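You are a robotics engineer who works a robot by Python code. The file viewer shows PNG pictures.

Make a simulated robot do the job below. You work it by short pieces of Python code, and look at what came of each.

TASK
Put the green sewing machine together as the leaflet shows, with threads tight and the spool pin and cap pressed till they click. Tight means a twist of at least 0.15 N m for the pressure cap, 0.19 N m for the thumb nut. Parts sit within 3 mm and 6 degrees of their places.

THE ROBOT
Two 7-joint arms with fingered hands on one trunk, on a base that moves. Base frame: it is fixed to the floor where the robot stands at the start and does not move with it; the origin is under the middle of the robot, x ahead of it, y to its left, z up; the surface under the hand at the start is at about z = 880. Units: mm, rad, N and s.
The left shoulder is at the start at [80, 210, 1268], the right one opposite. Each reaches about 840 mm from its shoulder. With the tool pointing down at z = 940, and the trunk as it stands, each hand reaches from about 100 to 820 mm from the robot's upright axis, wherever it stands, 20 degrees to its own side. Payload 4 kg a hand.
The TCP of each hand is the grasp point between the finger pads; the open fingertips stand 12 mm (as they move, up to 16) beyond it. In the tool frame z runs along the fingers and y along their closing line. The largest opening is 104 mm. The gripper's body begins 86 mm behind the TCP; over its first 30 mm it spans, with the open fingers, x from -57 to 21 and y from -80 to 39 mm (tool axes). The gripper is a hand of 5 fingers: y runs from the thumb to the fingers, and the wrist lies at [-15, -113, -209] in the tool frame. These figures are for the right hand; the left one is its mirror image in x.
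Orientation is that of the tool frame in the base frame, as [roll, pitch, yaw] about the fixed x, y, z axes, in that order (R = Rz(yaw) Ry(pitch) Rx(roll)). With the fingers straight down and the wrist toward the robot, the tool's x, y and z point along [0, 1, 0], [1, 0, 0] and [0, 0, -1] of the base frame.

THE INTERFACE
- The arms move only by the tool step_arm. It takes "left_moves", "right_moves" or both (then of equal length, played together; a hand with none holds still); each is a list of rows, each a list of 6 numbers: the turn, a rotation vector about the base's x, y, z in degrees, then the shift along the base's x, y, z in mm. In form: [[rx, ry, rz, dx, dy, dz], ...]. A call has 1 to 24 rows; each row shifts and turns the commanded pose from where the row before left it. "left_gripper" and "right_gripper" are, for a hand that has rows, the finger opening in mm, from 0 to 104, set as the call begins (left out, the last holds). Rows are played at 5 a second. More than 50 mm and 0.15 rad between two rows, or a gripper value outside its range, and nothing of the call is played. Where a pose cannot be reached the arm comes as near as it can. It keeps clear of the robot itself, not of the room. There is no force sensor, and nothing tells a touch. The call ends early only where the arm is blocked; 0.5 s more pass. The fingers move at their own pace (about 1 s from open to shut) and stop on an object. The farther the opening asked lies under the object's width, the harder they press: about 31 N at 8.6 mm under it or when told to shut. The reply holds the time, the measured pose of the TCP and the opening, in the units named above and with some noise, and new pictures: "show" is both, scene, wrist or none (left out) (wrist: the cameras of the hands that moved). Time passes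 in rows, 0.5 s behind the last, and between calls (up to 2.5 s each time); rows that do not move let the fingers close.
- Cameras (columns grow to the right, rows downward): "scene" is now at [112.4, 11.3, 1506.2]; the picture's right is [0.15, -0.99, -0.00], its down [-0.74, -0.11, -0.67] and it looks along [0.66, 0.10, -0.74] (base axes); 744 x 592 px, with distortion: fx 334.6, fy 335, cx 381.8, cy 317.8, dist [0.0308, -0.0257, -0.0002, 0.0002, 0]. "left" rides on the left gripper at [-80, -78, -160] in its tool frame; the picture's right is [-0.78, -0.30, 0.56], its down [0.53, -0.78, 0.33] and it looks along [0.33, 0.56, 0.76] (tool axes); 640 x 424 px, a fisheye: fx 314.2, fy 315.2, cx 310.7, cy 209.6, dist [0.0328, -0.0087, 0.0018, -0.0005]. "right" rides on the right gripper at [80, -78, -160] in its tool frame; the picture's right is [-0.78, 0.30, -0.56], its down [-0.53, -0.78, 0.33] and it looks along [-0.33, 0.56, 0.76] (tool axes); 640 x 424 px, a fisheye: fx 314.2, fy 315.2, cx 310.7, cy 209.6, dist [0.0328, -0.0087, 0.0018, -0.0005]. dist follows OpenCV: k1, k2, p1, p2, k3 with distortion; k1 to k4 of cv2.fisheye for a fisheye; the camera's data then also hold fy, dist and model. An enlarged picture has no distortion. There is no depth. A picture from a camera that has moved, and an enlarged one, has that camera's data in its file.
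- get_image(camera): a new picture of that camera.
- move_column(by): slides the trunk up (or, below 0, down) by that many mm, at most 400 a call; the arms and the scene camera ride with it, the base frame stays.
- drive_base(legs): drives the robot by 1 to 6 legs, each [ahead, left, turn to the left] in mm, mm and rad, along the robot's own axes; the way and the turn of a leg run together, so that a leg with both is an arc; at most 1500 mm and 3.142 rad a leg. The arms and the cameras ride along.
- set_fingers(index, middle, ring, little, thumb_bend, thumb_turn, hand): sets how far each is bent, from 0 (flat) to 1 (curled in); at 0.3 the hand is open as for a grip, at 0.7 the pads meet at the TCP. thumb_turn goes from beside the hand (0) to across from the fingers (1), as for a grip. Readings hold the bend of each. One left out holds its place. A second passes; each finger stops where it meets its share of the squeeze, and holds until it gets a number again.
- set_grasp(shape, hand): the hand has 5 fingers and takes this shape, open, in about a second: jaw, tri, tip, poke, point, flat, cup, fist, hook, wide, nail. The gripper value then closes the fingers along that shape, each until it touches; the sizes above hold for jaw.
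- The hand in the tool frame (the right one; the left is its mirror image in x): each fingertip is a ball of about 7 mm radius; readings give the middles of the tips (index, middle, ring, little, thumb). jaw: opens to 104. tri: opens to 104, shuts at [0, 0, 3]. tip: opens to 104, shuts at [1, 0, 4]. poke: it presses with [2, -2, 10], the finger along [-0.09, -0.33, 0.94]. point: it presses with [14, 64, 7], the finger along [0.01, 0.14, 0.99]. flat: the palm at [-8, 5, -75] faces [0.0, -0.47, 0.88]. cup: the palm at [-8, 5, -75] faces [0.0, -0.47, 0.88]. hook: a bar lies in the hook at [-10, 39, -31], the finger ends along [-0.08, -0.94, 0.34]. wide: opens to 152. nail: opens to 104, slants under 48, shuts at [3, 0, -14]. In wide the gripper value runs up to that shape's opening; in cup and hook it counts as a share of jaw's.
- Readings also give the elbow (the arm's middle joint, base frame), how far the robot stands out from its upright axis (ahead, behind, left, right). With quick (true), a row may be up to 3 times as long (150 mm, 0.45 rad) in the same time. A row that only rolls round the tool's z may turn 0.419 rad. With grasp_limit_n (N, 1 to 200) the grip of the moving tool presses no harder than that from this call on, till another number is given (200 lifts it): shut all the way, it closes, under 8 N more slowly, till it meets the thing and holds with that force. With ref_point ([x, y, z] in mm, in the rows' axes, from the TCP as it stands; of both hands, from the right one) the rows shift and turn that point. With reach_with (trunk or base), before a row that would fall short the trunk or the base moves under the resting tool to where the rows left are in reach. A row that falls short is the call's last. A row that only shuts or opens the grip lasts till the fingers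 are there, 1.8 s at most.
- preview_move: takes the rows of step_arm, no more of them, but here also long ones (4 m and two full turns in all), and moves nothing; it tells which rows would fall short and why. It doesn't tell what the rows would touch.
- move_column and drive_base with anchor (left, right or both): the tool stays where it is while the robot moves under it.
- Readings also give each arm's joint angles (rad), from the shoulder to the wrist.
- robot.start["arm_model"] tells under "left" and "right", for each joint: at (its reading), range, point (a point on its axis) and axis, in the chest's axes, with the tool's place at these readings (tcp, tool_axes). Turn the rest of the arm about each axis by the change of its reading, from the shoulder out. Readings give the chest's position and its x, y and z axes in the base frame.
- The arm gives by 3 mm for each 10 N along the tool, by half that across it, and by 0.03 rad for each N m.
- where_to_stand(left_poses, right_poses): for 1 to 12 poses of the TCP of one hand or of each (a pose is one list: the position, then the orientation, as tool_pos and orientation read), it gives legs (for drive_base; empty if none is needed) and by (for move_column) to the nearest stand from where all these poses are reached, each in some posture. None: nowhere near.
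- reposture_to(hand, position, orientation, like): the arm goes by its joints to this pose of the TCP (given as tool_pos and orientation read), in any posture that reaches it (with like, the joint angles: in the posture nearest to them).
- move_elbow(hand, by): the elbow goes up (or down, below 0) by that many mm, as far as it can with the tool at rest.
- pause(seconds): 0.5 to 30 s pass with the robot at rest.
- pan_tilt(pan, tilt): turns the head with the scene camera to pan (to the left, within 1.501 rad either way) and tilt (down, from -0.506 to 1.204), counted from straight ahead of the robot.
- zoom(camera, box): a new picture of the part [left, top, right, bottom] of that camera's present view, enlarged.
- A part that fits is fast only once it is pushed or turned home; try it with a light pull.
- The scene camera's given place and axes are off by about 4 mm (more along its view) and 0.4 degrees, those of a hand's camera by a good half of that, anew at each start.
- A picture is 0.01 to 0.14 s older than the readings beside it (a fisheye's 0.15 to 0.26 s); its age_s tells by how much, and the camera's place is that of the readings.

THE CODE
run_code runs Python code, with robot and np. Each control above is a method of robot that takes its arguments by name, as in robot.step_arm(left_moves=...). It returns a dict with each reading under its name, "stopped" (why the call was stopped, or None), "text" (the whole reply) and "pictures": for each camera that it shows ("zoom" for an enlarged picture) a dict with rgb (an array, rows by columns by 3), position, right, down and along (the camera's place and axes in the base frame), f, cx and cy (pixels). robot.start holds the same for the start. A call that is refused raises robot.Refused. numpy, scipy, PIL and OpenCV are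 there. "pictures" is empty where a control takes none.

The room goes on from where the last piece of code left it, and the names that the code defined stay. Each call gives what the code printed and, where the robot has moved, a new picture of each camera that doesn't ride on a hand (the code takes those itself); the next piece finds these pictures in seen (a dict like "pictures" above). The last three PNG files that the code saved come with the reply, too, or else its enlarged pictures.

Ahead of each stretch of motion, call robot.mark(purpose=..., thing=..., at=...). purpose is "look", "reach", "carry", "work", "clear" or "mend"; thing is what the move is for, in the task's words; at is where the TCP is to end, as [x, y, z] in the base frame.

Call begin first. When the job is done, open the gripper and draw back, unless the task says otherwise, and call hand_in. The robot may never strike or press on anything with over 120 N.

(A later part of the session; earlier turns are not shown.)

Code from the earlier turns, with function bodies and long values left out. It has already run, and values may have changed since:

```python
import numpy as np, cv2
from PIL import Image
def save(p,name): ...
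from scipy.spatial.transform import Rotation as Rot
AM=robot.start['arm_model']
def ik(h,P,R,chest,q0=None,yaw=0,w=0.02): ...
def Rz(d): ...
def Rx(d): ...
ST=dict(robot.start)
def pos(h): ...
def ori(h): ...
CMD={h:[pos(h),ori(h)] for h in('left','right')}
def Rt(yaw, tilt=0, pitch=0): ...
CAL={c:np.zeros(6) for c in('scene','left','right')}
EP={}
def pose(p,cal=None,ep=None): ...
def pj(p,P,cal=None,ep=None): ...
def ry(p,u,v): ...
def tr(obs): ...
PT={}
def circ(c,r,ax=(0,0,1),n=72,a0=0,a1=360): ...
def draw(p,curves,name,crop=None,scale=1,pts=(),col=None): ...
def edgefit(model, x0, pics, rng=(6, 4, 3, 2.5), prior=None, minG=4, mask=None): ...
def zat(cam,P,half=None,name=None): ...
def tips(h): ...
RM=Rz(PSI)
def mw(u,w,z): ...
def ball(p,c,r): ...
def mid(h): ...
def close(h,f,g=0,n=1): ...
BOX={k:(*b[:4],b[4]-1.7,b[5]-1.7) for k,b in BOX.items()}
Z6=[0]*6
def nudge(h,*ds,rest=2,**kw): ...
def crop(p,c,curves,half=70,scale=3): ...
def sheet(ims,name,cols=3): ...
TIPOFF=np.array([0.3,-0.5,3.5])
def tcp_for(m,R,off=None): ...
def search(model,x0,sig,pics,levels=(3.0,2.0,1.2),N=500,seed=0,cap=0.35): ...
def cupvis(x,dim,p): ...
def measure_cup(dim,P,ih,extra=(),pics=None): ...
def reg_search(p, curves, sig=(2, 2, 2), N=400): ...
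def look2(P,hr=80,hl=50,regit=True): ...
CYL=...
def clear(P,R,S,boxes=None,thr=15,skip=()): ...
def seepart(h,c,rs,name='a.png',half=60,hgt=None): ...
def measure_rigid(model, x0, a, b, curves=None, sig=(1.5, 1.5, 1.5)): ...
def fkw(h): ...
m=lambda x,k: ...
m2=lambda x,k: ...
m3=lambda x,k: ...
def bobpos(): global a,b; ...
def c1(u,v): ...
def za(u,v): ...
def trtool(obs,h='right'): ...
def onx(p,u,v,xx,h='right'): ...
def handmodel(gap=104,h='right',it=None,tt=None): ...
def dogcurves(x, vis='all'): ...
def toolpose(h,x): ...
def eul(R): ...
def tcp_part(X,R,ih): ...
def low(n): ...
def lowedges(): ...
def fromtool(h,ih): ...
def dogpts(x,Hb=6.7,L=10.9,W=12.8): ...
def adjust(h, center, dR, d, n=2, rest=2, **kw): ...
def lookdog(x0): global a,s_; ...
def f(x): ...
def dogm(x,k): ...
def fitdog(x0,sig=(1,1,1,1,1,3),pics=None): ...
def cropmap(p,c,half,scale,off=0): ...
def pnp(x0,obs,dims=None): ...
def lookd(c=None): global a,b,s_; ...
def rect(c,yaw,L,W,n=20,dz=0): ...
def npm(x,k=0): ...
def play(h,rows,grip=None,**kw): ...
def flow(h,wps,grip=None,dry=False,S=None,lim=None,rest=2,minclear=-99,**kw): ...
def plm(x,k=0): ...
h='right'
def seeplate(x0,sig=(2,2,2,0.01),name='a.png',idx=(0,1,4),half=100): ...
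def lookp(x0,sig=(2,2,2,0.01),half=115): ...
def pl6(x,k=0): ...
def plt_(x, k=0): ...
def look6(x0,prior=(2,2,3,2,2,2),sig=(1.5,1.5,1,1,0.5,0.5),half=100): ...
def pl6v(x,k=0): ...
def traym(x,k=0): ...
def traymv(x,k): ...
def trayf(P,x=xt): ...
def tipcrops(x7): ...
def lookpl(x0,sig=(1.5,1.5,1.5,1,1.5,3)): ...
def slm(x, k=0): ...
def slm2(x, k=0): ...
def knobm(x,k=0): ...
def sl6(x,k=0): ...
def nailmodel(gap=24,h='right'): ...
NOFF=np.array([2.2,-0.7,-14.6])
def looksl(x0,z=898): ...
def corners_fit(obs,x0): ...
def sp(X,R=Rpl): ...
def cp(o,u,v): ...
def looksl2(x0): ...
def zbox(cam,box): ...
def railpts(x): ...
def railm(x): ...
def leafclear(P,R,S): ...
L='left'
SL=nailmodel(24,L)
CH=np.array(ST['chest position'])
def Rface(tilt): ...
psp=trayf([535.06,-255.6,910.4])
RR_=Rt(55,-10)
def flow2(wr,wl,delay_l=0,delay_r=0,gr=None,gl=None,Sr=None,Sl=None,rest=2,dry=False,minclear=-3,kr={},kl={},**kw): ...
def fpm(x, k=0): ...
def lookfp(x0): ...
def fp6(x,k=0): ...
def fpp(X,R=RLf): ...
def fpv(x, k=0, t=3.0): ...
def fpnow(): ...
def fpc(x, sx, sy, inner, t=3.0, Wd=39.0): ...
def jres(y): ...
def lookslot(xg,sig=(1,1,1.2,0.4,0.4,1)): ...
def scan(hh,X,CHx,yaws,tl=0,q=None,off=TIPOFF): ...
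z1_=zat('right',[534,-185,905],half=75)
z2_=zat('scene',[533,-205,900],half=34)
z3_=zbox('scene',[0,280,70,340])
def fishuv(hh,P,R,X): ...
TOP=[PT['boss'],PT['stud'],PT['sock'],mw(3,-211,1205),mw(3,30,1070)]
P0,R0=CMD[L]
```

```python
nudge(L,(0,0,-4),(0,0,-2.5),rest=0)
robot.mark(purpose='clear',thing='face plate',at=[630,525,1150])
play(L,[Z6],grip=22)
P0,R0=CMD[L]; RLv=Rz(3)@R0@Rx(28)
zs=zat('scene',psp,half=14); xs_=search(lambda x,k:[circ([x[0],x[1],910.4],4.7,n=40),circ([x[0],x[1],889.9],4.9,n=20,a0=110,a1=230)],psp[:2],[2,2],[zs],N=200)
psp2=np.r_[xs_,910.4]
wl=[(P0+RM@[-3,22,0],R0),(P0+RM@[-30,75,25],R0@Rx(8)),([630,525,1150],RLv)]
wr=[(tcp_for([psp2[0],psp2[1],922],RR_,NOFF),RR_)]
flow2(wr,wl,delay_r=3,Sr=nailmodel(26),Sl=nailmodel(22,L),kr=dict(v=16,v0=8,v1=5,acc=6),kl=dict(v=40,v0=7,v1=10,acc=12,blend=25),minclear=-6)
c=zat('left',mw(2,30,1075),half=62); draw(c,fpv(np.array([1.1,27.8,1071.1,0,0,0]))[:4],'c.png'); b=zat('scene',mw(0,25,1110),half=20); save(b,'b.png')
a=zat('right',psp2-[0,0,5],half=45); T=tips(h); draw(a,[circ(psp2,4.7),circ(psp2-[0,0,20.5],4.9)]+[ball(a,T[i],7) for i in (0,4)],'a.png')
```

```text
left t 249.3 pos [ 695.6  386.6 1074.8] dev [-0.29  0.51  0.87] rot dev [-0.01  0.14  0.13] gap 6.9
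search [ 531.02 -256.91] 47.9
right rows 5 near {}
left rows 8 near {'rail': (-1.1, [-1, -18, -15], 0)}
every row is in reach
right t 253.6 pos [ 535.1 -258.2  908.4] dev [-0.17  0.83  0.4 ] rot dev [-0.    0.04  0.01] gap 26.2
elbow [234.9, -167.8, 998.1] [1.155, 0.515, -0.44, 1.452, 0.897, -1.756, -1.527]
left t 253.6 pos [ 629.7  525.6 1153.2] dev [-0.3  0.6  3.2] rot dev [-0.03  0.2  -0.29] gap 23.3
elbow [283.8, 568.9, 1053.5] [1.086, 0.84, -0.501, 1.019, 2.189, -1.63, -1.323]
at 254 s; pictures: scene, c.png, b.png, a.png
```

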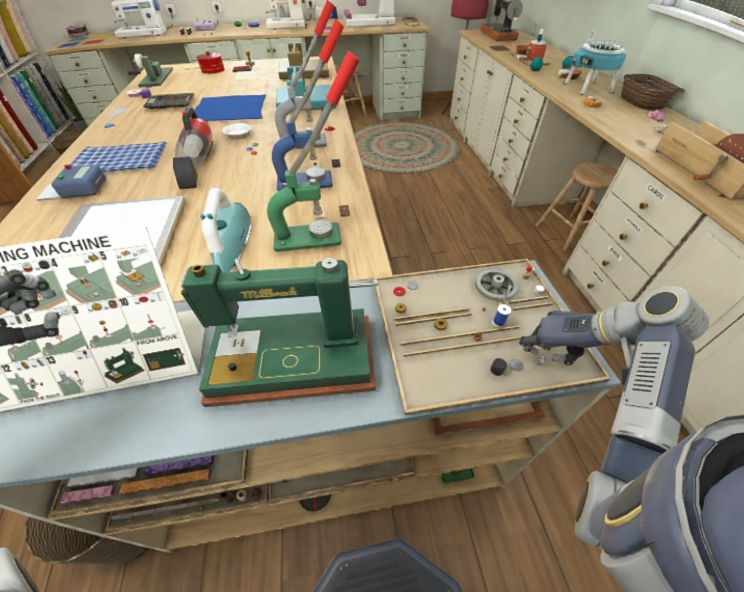

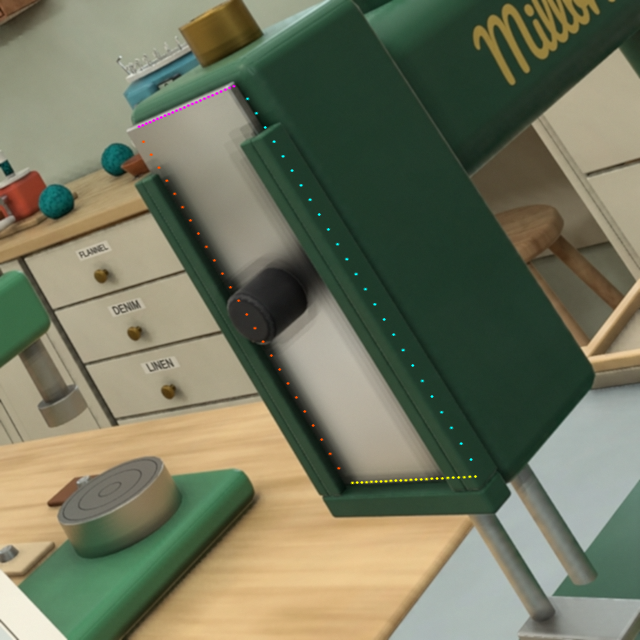

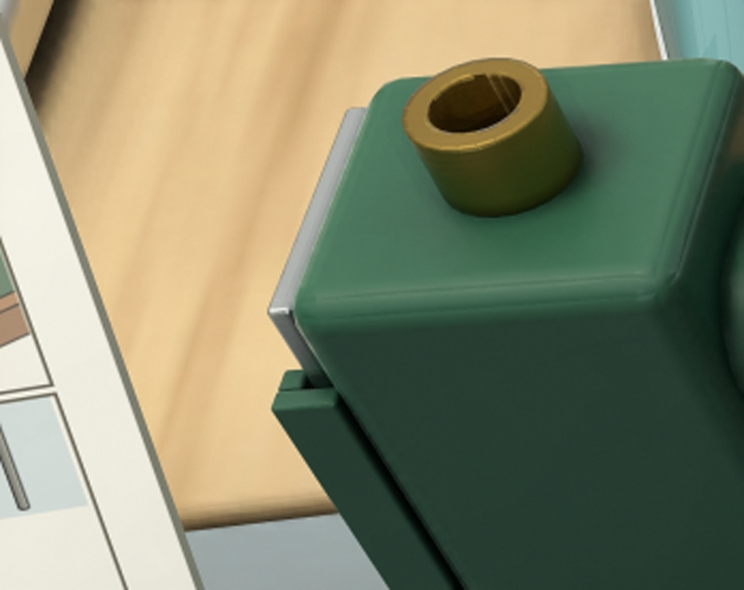

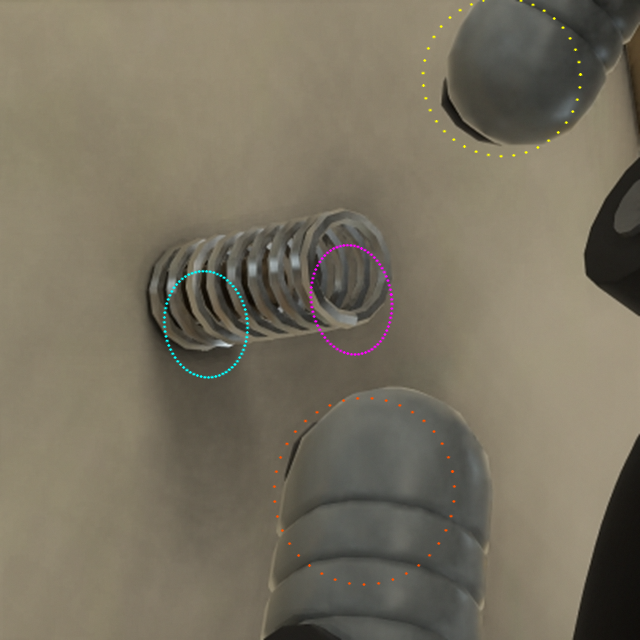

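```python
BOX['fknob']=(-6,8,28,42,1064,1078)
a=zat('right',psp2-[0,0,5],half=45); b=zat('scene',psp2+[0,0,3],half=14); T=tips(h)
spm=lambda x,k=0:[circ([x[0],x[1],x[2]],4.6,n=40),circ([x[0],x[1],x[2]-x[3]],5.1,n=20,a0=90,a1=220)]
xa=search(spm,[532,-254.5,910.4,21],[1.5,1.5,0.5,0.7],[a],N=400)
draw(a,spm(xa)+[ball(a,T[i],7) for i in (0,4)],'a.png'); draw(b,spm([*psp2,20.5])+[ball(b,T[i],7) for i in (0,4)],'b.png'); print(ST['right_fingertips'],T[[0,4]],mid(h))
sb=zat('scene',PT['boss'],half=12); lb=zat('left',PT['boss'],half=25)
def bossm(x,k):
    c_=mw(*x[:3])
    return [circ(c_,x[3]),circ(c_,x[4]),circ(c_-[0,0,x[5]],x[3],a0=120,a1=270,n=30)] if k==0 else [circ(c_,x[3],a0=50,a1=200,n=30),circ(c_-[0,0,x[5]],x[3],a0=50,a1=200,n=30)]+[np.linspace(c_+s_*x[3]*Rz(128)[:,1]-[0,0,1],c_+s_*x[3]*Rz(128)[:,1]-[0,0,x[5]-1],12) for s_ in(1,-1)]
xb=search(bossm,[3,0,1137.3,9.5,6,12],[1.5,1.5,1.5,0.3,0.3,0.7],[sb,lb],N=500); BOSS=edgefit(bossm,xb,[sb,lb],rng=(3,2))
sheet([crop(sb,mw(*BOSS[:3]),bossm(BOSS,0),half=130,scale=2),crop(lb,mw(*BOSS[:3]),bossm(BOSS,1),half=130,scale=2)],'c.png',cols=2)
```

```text
search [ 530.96 -254.47  910.42   22.04] 45.2
[[2.1, 19.8, -13.0], [-7.7, -3.4, -47.3], [-25.0, -7.1, -55.1], [-34.7, -7.2, -61.6], [3.0, -20.5, -14.6]] [[ 542.92 -239.5   920.83]
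 [ 518.86 -271.85  922.27]] [ 530.89 -255.67  921.55]
search [   3.92    0.91 1137.36    8.92    5.76   12.17] 219.0
fit [   4.49    1.32 1137.03    8.97    5.75   12.03] med res 0.26 n 232
at 254 s; pictures: a.png, b.png, c.png
```

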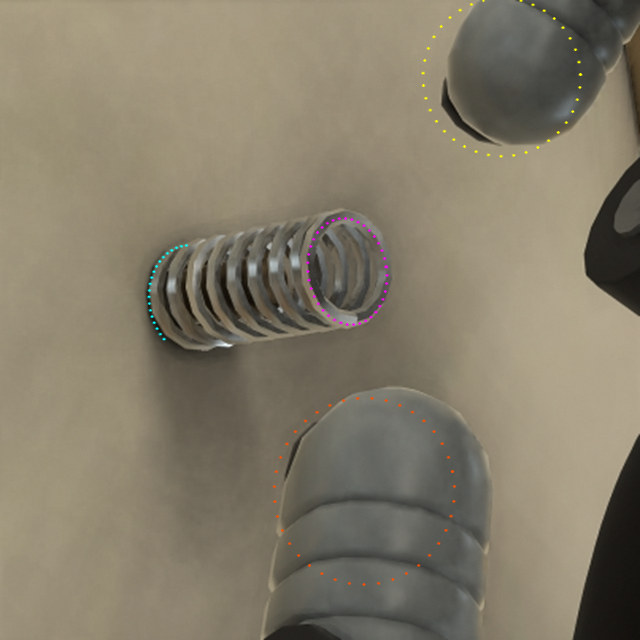

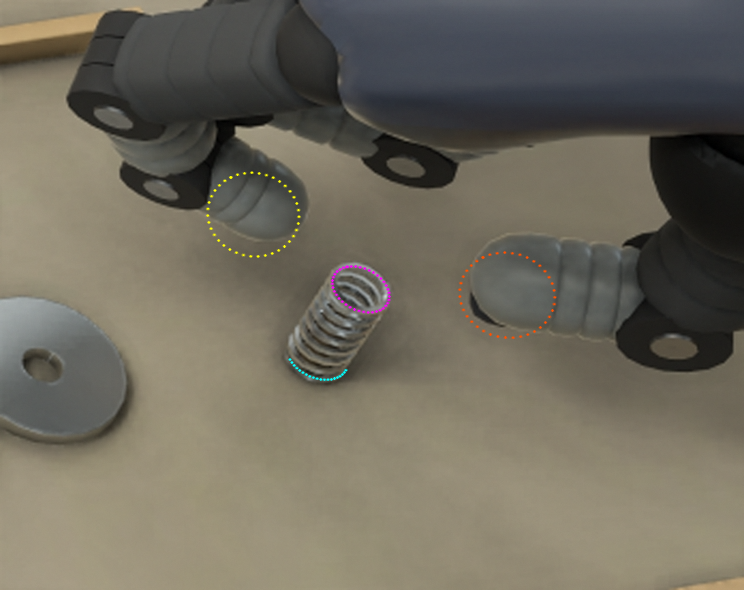

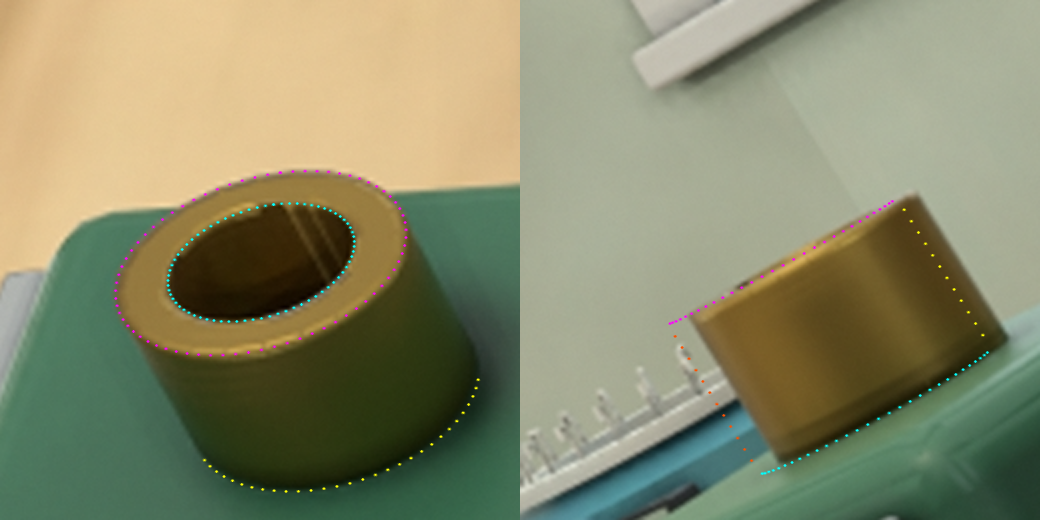

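```python
print(CAL)
for nm in ['a','z1_','p','pA','pB','H1','H2','H3','K1','K2','N1']:
    q_=globals().get(nm)
    if isinstance(q_,dict) and 'tool' in q_ and q_.get('ep',[None])[0]=='right':
        P_,R_=q_['tool']['right']; print(nm,q_['ep'],R_.T@(np.array(q_['position'])-P_),R_.T@(pose(q_)[0]-P_),q_['ep'] in EP)
```

```text
{'scene': array([-1.39, -0.44, -0.4 , -3.31,  2.39,  1.72]), 'left': array([-0.17, -0.7 , -1.17,  2.63,  0.33, -0.16]), 'right': array([-0.9 ,  0.73,  1.4 , -0.69, -3.02,  1.43])}
a ('right', 253.6) [  80.42  -77.71 -159.2 ] [  79.52  -76.98 -157.8 ] False
z1_ ('right', 248.5) [  79.42  -78.11 -159.93] [  78.52  -77.38 -158.53] False
p ('right', 162.5) [  80.36  -78.33 -159.48] [  79.46  -77.6  -158.08] False
pA ('right', 138.5) [  80.54  -79.06 -158.69] [  79.64  -78.33 -157.29] False
pB ('right', 142.4) [  80.58  -76.63 -159.58] [  79.68  -75.9  -158.18] False
H1 ('right', 117.1) [  80.97  -77.98 -157.98] [  80.07  -77.25 -156.58] False
H3 ('right', 44.3) [  80.77  -78.88 -157.14] [  79.87  -78.15 -155.74] False
K2 ('right', 61.1) [  80.55  -77.31 -159.31] [  80.09  -75.81 -156.91] True
at 254 s; pictures: none, as the robot has not moved
```

```python
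Xi,e1=tr([(a,524,72),(b,266,199)]); Xt,e2=tr([(a,388,482),(b,513,281)]); Xs,e3=tr([(a,347,268),(b,360,287)])
print(Xi,e1,Xt,e2,Xs,e3); print('mid-spring',((Xi+Xt)/2-Xs)@Rz(55), 'tips in tool',ori(h).T@(Xi-pos(h)),ori(h).T@(Xt-pos(h)))
```

```text
[ 542.47 -239.99  924.79] [0.61, 0.61] [ 519.01 -271.56  925.52] [0.42, 0.42] [ 529.22 -254.58  913.23] [0.65, 0.65]
mid-spring [-0.12 -1.93 11.92] tips in tool [  1.5   19.13 -16.91] [  2.48 -20.18 -17.81]
at 254 s; pictures: none, as the robot has not moved
```

```python
robot.mark(purpose='reach',thing='pressure spring',at=[534,-257,894])
nudge(h,Rz(55)@np.array([0.1,1.5,-8]),(0,0,-6),rest=0)
robot.mark(purpose='carry',thing='pressure spring',at=list(mw(6,0,1132)))
close(h,5,n=1)
nudge(h,(0,0,8),(0,0,16),rest=2)
a=zat('right',mid(h)-[0,0,7],half=45); b=zat('scene',mid(h)-[0,0,5],half=14); save(a,'a.png'); save(b,'b.png'); print(ST['right_fingertips'],mid(h))
```

```text
right t 254.4 pos [ 534.5 -257.1  893.2] dev [ 0.4   0.99 -0.8 ] rot dev [0.03 0.09 0.01] gap 26.2
right t 256.1 pos [ 535.3 -256.8  892.4] dev [ 1.2   1.29 -1.6 ] rot dev [-0.    0.04  0.01] gap 4.4
tips [4.3, 8.6, -13.3] [3.1, -12.6, -15.6] mid [ 529.12 -254.91  905.99]
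right t 257.1 pos [ 534.7 -257.2  919.6] dev [0.6  0.89 1.6 ] rot dev [-0.    0.04  0.01] gap 3.9
[[4.3, 8.6, -13.3], [-7.9, -3.4, -56.6], [-25.1, -5.0, -63.2], [-36.1, -7.1, -70.4], [3.1, -12.6, -15.6]] [ 528.52 -255.31  933.19]
at 257 s; pictures: scene, a.png, b.png
```

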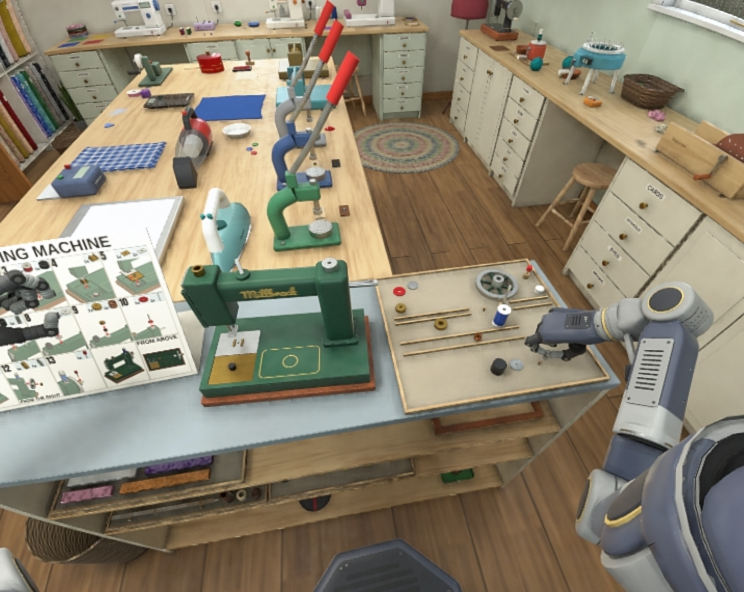

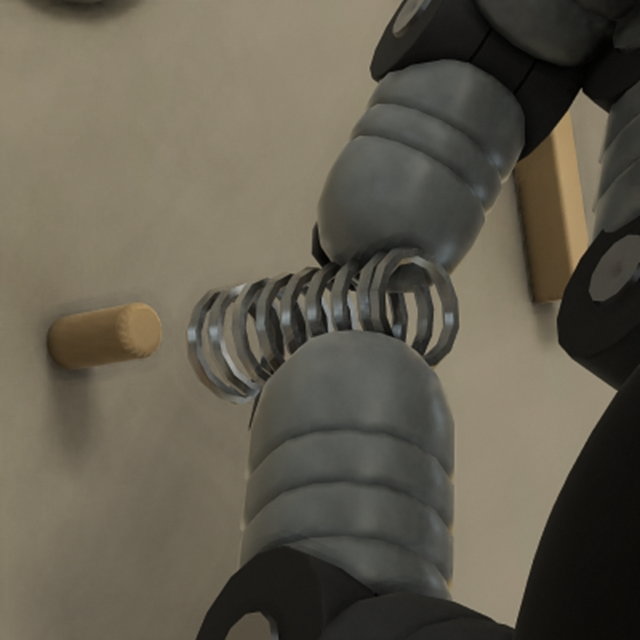

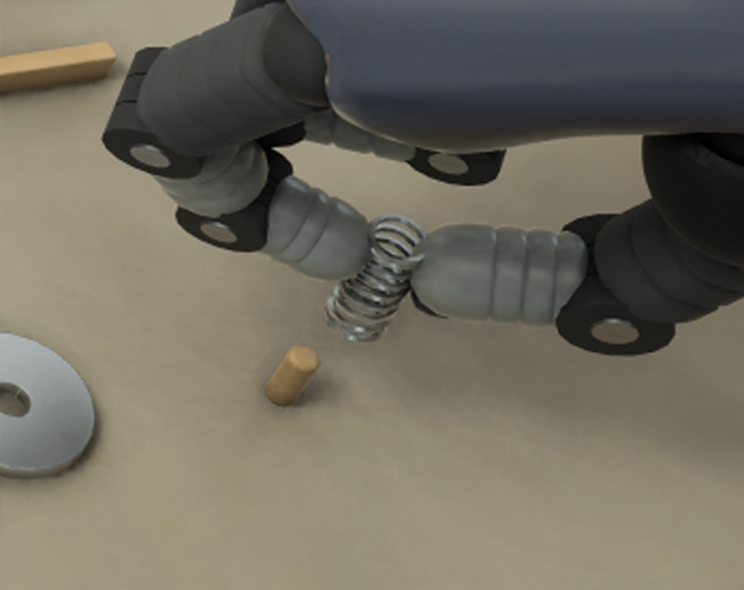

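```python
St,e1=tr([(a,418,310),(b,397,238)]); Sb,e2=tr([(a,228,346),(b,353,315)]); print(St,Sb,e1,e2,St-Sb)
CYL['pspring']=(531,-256,3,902)
ihb=ori(h).T@(Sb-pos(h)); Rb=Rt(76,-10); BT=mw(*BOSS[:3])
Ph=BT+[0,0,10]-Rb@ihb; print(Ph)
P0,R0=CMD[h]
flow(h,[([535,-215,1010],R0),([560,60,1165],Rt(62,-10)),([625,280,1195],Rt(72,-10)),(Ph+[-4,-6,16],Rb),(Ph,Rb)],S=nailmodel(10),v=48,v0=14,v1=6,acc=15,blend=45,minclear=3)
lb=zat('left',BT+[0,0,10],half=25); sb=zat('scene',BT+[0,0,10],half=16); a=zat('right',BT+[0,0,8],half=50)
Sn=pos(h)+ori(h)@ihb
for q_,nm in((a,'a.png'),(sb,'b.png'),(lb,'c.png')): draw(q_,[circ(BT,5.75),circ(BT,9),circ(Sn,5.1)],nm)
```

```text
[ 529.38 -257.09  937.87] [ 528.32 -257.58  915.83] [0.24, 0.24] [0.56, 0.56] [ 1.06  0.49 22.04]
[ 691.56  363.15 1150.81]
rows 19 near {} | every row is in reach
right t 262.2 pos [ 691.8  363.  1150.7] dev [ 0.24 -0.15 -0.11] rot dev [-0.19 -0.16 -0.15] gap 3.7
elbow [478.3, 31.1, 1238.6] [-0.305, 1.524, -0.908, 0.726, 1.134, -1.297, -0.473]
at 262 s; pictures: scene, a.png, b.png, c.png
```

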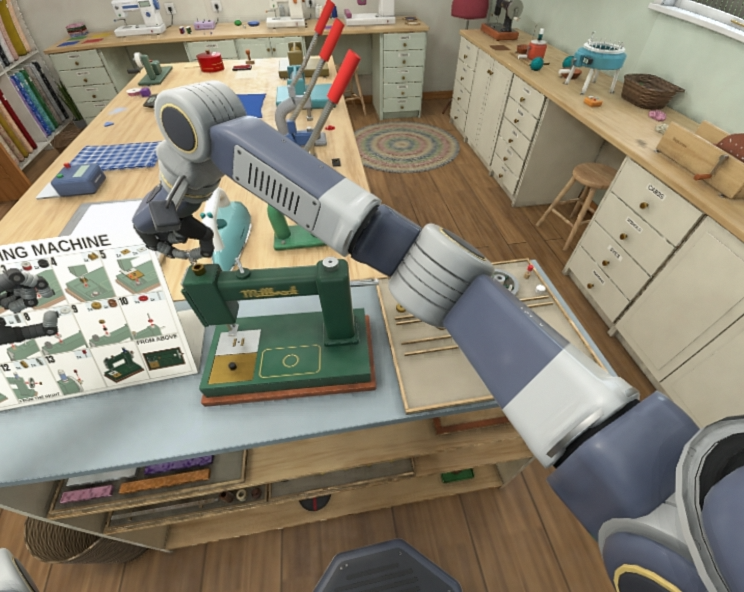

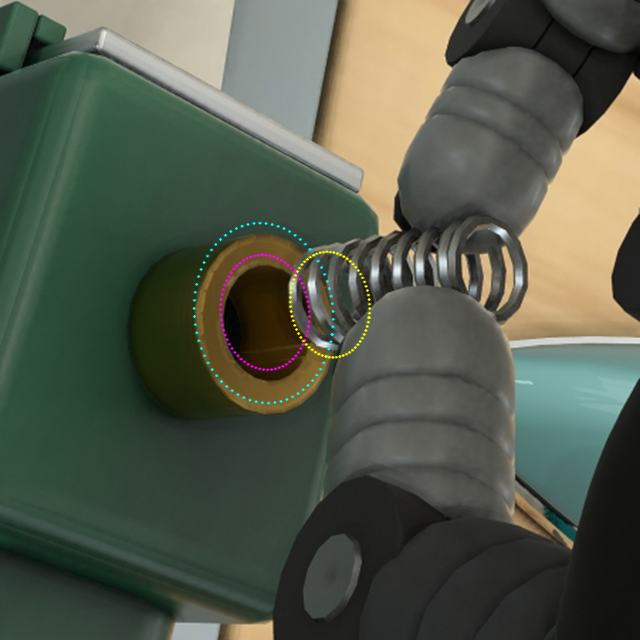

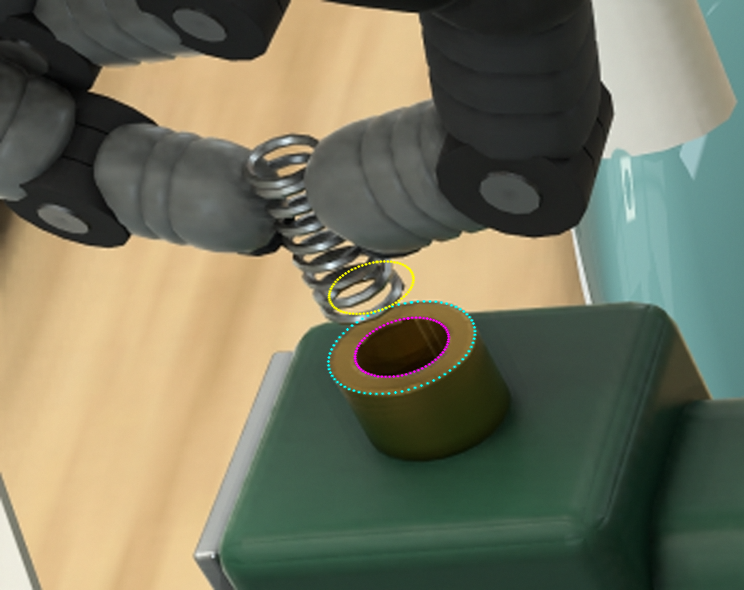

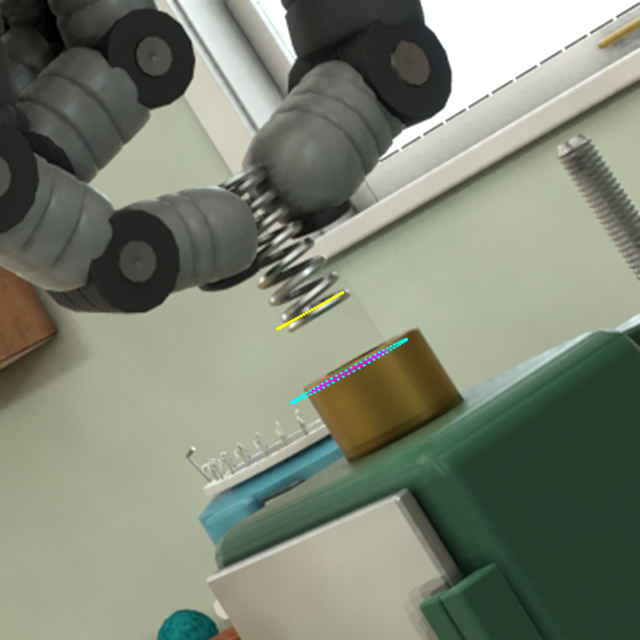

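```python
def rel(views,Xref):
    # views: (pic, ref pixel, part pixel). Each camera is shifted so the reference falls on Xref.
    A=np.zeros((3,3)); bb=np.zeros(3); RS_=[]
    for p_,r_,q_ in views:
        o,d=ry(p_,*r_); D=np.array(Xref)-o; o=o+(D-d*(D@d)); _,d2=ry(p_,*q_); M=np.eye(3)-np.outer(d2,d2); A+=M; bb+=M@o; RS_.append((o,d2))
    X=np.linalg.solve(A,bb); print('rel (base)',X-Xref,'miss',[round(float(np.linalg.norm(np.cross(X-o,d))),2) for o,d in RS_]); return X-Xref
db=rel([(a,(270,324),(330,298)),(sb,(402,347),(360,294)),(lb,(360,359),(315,311))],BT)
dt=rel([(a,(270,324),(488,268)),(sb,(402,347),(287,157))],BT); print('axis',(dt-db)/np.linalg.norm(dt-db))
```

```text
rel (base) [0.57 1.88 8.69] miss [0.28, 0.16, 0.19]
rel (base) [-0.08  1.66 31.28] miss [0.51, 0.51]
axis [-0.03 -0.01  1.  ]
at 262 s; pictures: none, as the robot has not moved
```

```python
nudge(h,(-0.55,-1.85,-3),(0,0,-3.5),rest=2)
lb=zat('left',BT+[0,0,10],half=25); sb=zat('scene',BT+[0,0,10],half=16); a=zat('right',BT+[0,0,8],half=50)
for q_,nm in((a,'a.png'),(sb,'b.png'),(lb,'c.png')): save(q_,nm)
```

```text
right t 263.1 pos [ 691.5  361.1 1142.9] dev [ 0.49 -0.2  -1.41] rot dev [-0.19 -0.16 -0.15] gap 3.7
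at 263 s; pictures: scene, a.png, b.png, c.png
```

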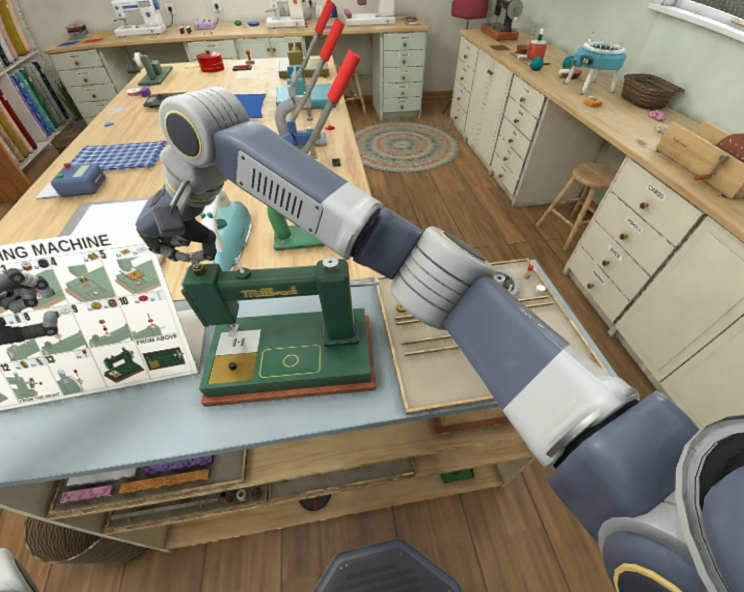

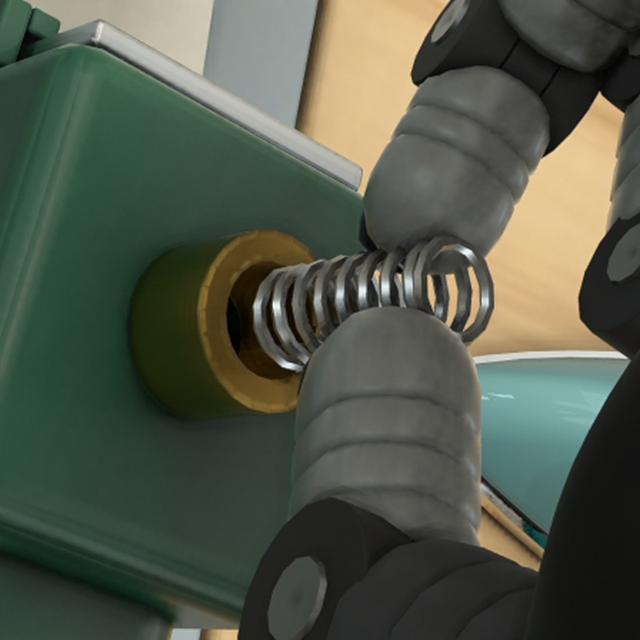

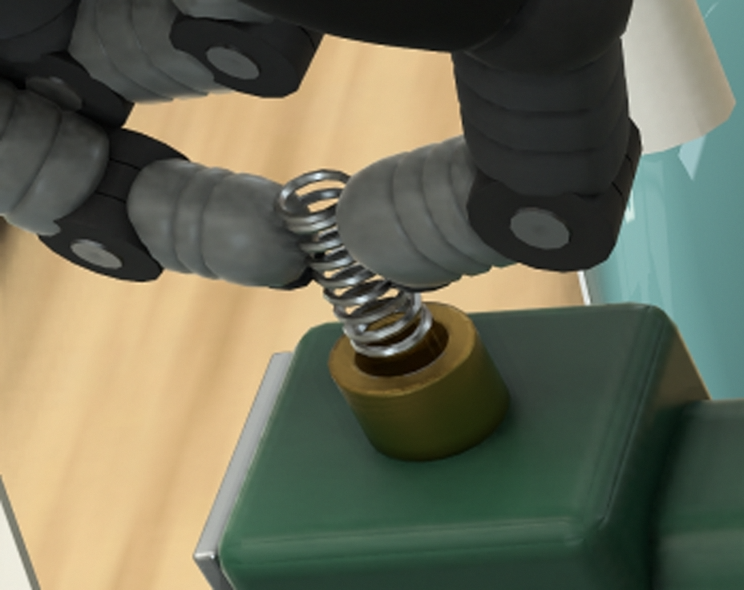

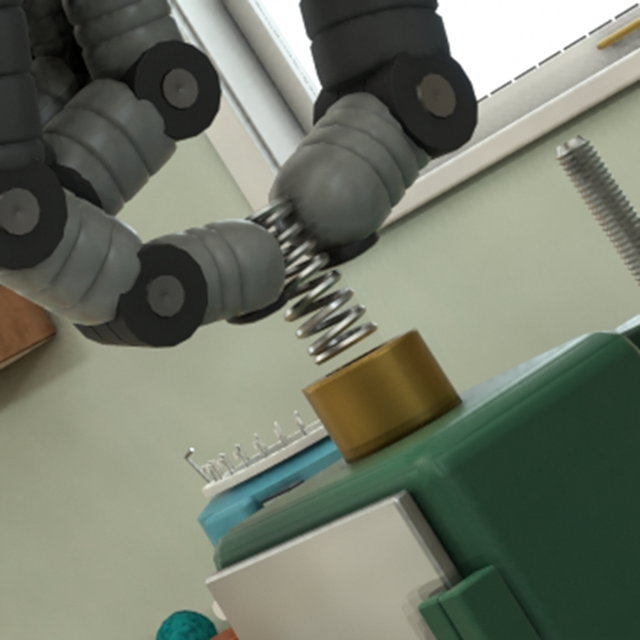

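```python
db=rel([(a,(272,321),(294,318)),(sb,(402,347),(389,329)),(lb,(360,359),(345,345))],BT)
nudge(h,(-db[0],-db[1],-1.5),(0,0,-4),(0,0,-4),rest=2)
lb=zat('left',BT+[0,0,10],half=25); sb=zat('scene',BT+[0,0,10],half=16)
for q_,nm in((sb,'b.png'),(lb,'c.png')): save(q_,nm)
```

```text
rel (base) [0.58 0.4  2.68] miss [0.21, 0.2, 0.03]
right t 264.2 pos [ 690.7  361.  1134.5] dev [ 0.26  0.1  -0.31] rot dev [-0.19 -0.16 -0.15] gap 4.0
at 264 s; pictures: scene, b.png, c.png
```

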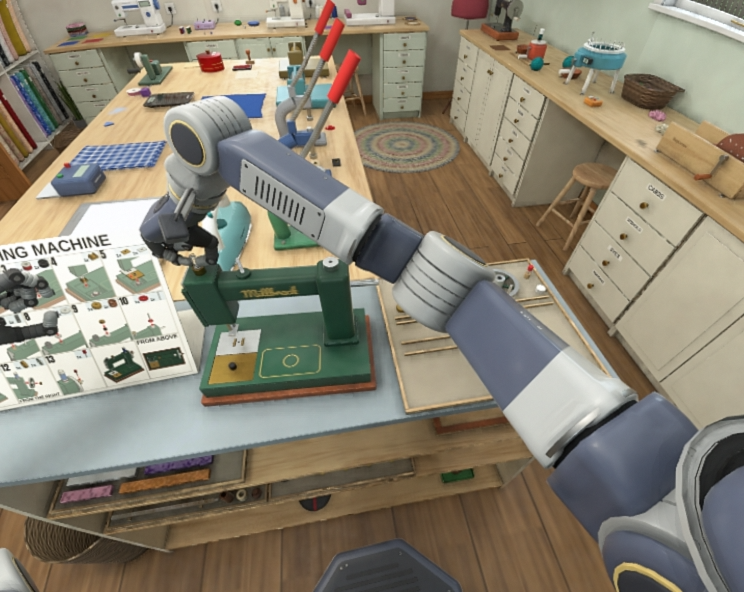

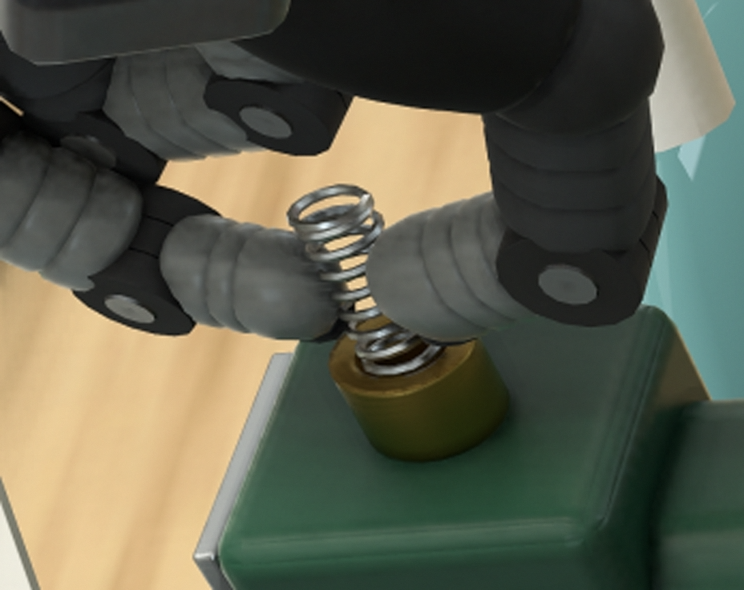

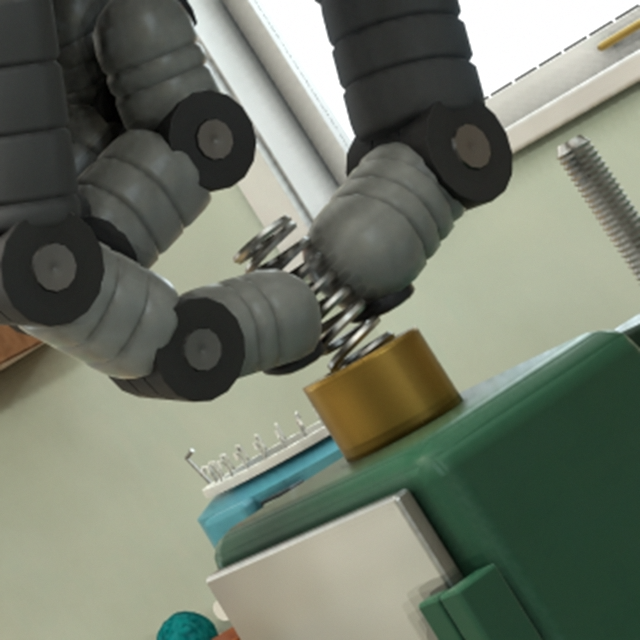

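```python
a=zat('right',BT+[0,0,8],half=36); sb=zat('scene',BT+[0,0,10],half=12); lb=zat('left',BT+[0,0,10],half=20)
save(a,'a.png')
Image.fromarray(np.hstack([crop(sb,BT+[0,0,9],[],half=130,scale=3),crop(lb,BT+[0,0,9],[],half=130,scale=3)])).save('b.png')
print(np.maximum(pj(sb,BT+[0,0,9])[0]-130,0).astype(int),np.maximum(pj(lb,BT+[0,0,9])[0]-130,0).astype(int),ST['right_fingertips'])
```

```text
[242 164] [186 186] [[3.3, 7.0, -14.1], [-7.9, -3.4, -56.6], [-25.1, -5.0, -63.2], [-36.1, -7.1, -70.4], [3.1, -12.6, -15.6]]
at 264 s; pictures: a.png, b.png
```

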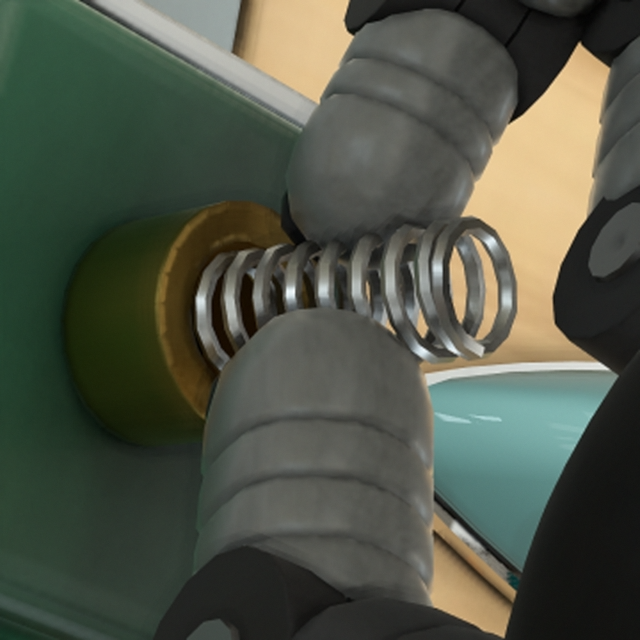

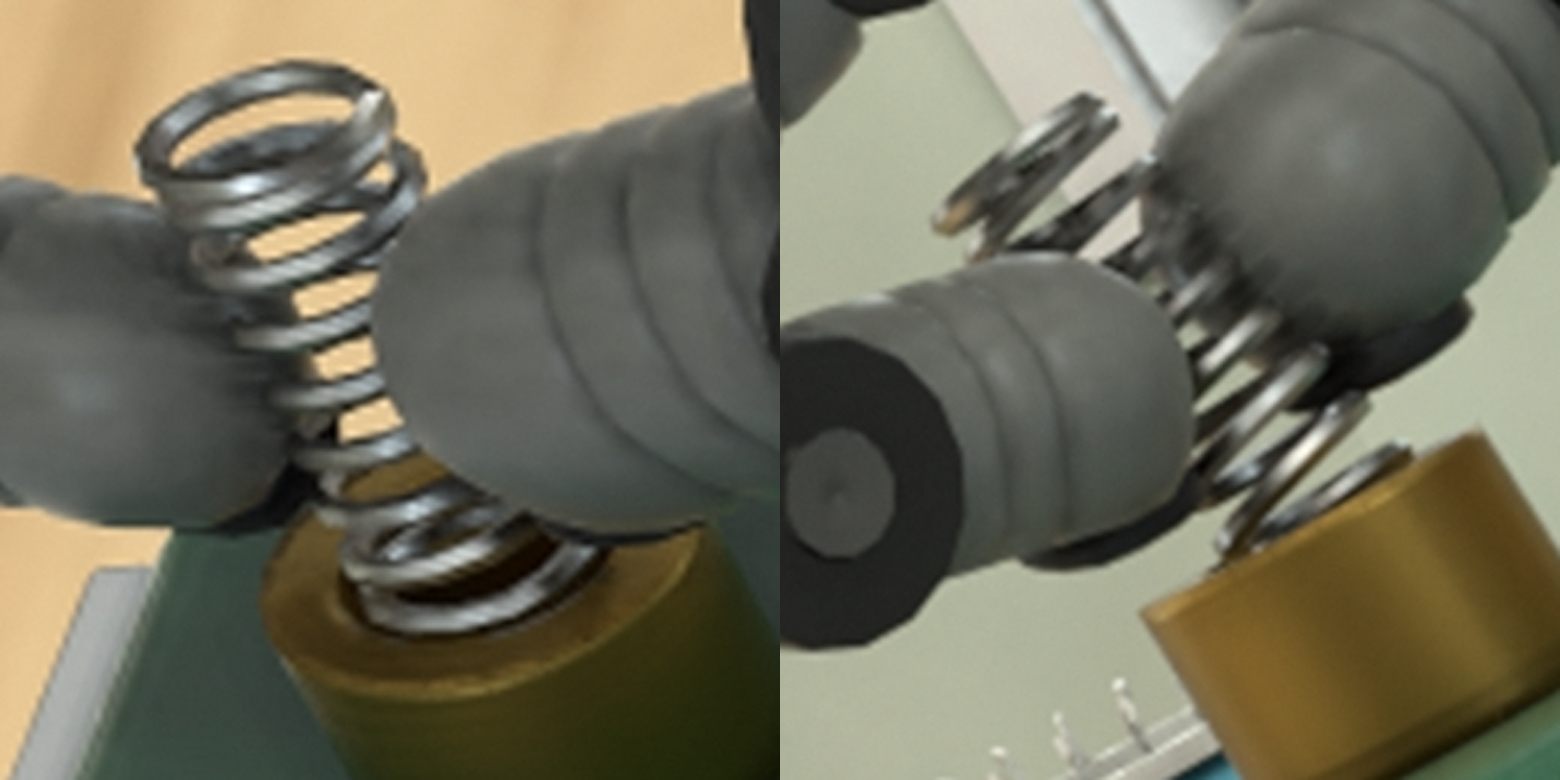

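```python
rb=(366.7,0); r_s=tuple(pj(sb,BT)[0]); r_l=(pj(lb,BT)[0][0]+10.5,pj(lb,BT)[0][1]-7.5); print(r_s,r_l, (186+(1310-780)/3,186+522/3))
r_l=(186+(1310-780)/3,186+522/3)
xa=search(lambda x,k:[circ(BT+x,8.9,a0=90,a1=230,n=40),circ(BT+x-[0,0,12],8.97,a0=130,a1=280,n=40)],[0,0,0],[1,1,0.01],[a],N=200); r_a=tuple(pj(a,BT+xa)[0]); print(r_a)
dt=rel([(a,r_a,(477,287)),(sb,r_s,(330.3,209)),(lb,r_l,(266,239.3))],BT)
db=rel([(a,r_a,(246,317)),(sb,r_s,(402.7,353.5)),(lb,r_l,(365,357))],BT)
axs=(dt-db)/np.linalg.norm(dt-db); print(axs,np.degrees(np.arccos(axs[2])),np.linalg.norm(dt-db))
```

```text
(np.float64(401.6551516272875), np.float64(347.04114217358836)) (np.float64(361.46931590353194), np.float64(364.50744383665574)) (362.66666666666663, 360.0)
search [0.58 0.39 0.  ] 58.7
(np.float64(245.59712022422394), np.float64(317.52138817826676))
rel (base) [ 2.76  0.68 21.24] miss [0.37, 0.31, 0.08]
rel (base) [-0.56 -0.08  0.06] miss [0.42, 0.53, 0.15]
[0.15 0.04 0.99] 9.137934462824914 21.45393629273525
at 264 s; pictures: none, as the robot has not moved
```

```python
k_=np.cross(axs,[0,0,1.]); k_/=np.linalg.norm(k_); dR=Rot.from_rotvec(np.radians(7.5)*k_).as_matrix()
nudge(h,(0.3,0.05,0.7),rest=0)
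adjust(h,BT+db+[0.3,0,0.7],dR,[0.4,0.05,0],n=2,rest=0)
nudge(h,(0,0,-1.5),(0,0,-1.7),rest=2)
a=zat('right',BT+[0,0,8],half=36); sb=zat('scene',BT+[0,0,10],half=12); lb=zat('left',BT+[0,0,10],half=20); save(a,'a.png')
Image.fromarray(np.hstack([crop(sb,BT+[0,0,9],[],half=130,scale=3),crop(lb,BT+[0,0,9],[],half=130,scale=3)])).save('b.png')
```

```text
right t 264.5 pos [ 690.7  361.  1134.5] dev [-0.04  0.05 -1.01] rot dev [-0.19 -0.16 -0.15] gap 4.0
right t 265.4 pos [ 691.3  359.2 1134.8] dev [-0.21 -1.89 -1.42] rot dev [-0.09  0.31  0.12] gap 3.6
right t 266.5 pos [ 692.8  360.9 1134.2] dev [ 1.29 -0.19  1.18] rot dev [-0.08  0.37  0.24] gap 2.7
at 266 s; pictures: scene, a.png, b.png
```

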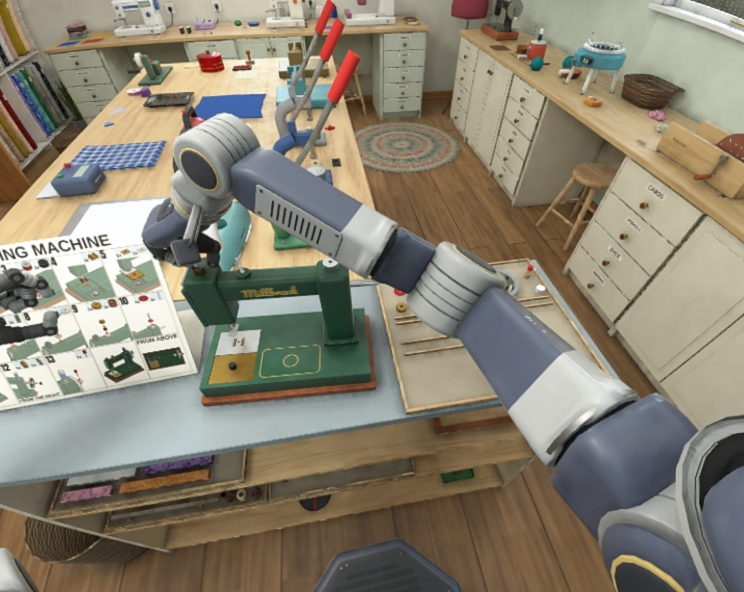

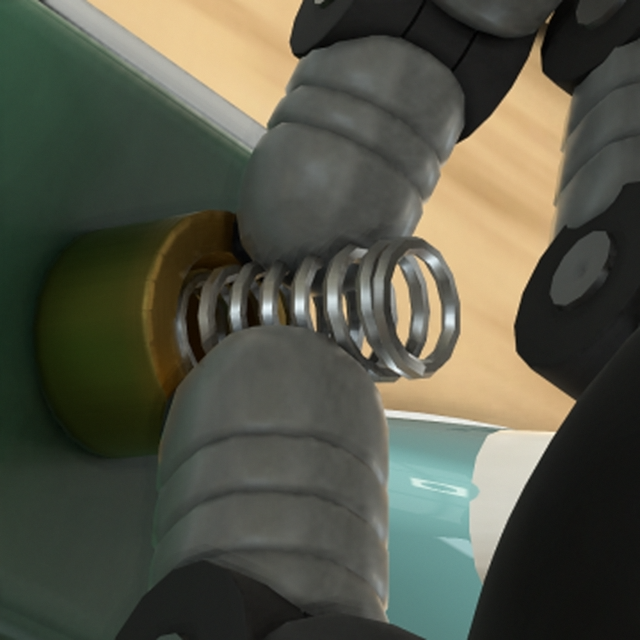

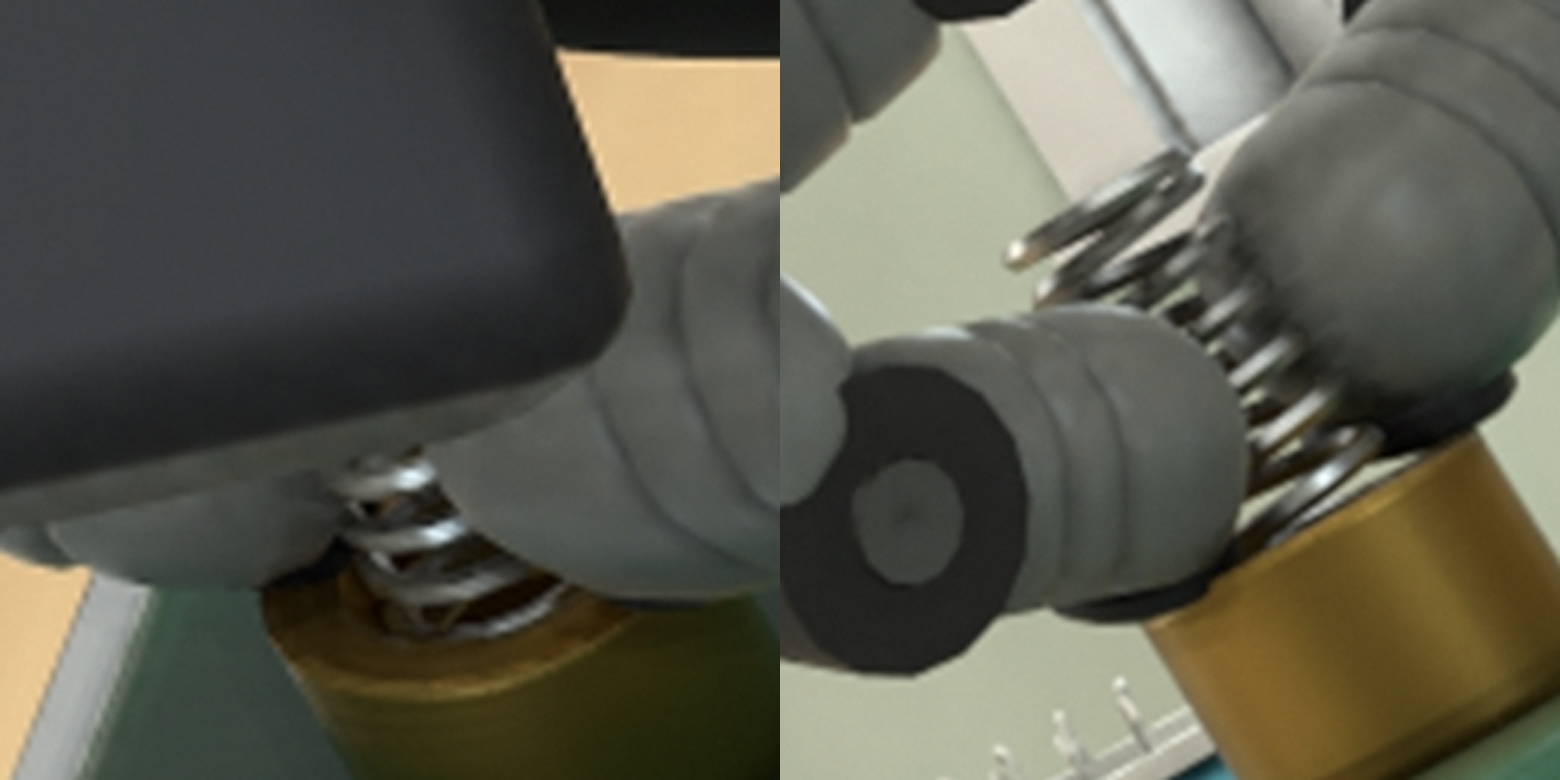

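```python
nudge(h,(0,0,0.3),rest=2,grip=13)
a=zat('right',BT+[0,0,8],half=36); lb=zat('left',BT+[0,0,10],half=20); save(a,'a.png'); save(lb,'c.png')
```

```text
right t 268.2 pos [ 690.7  359.9 1133.8] dev [-0.81 -1.19  0.48] rot dev [-0.08  0.37  0.24] gap 13.7
at 268 s; pictures: scene, a.png, c.png
```

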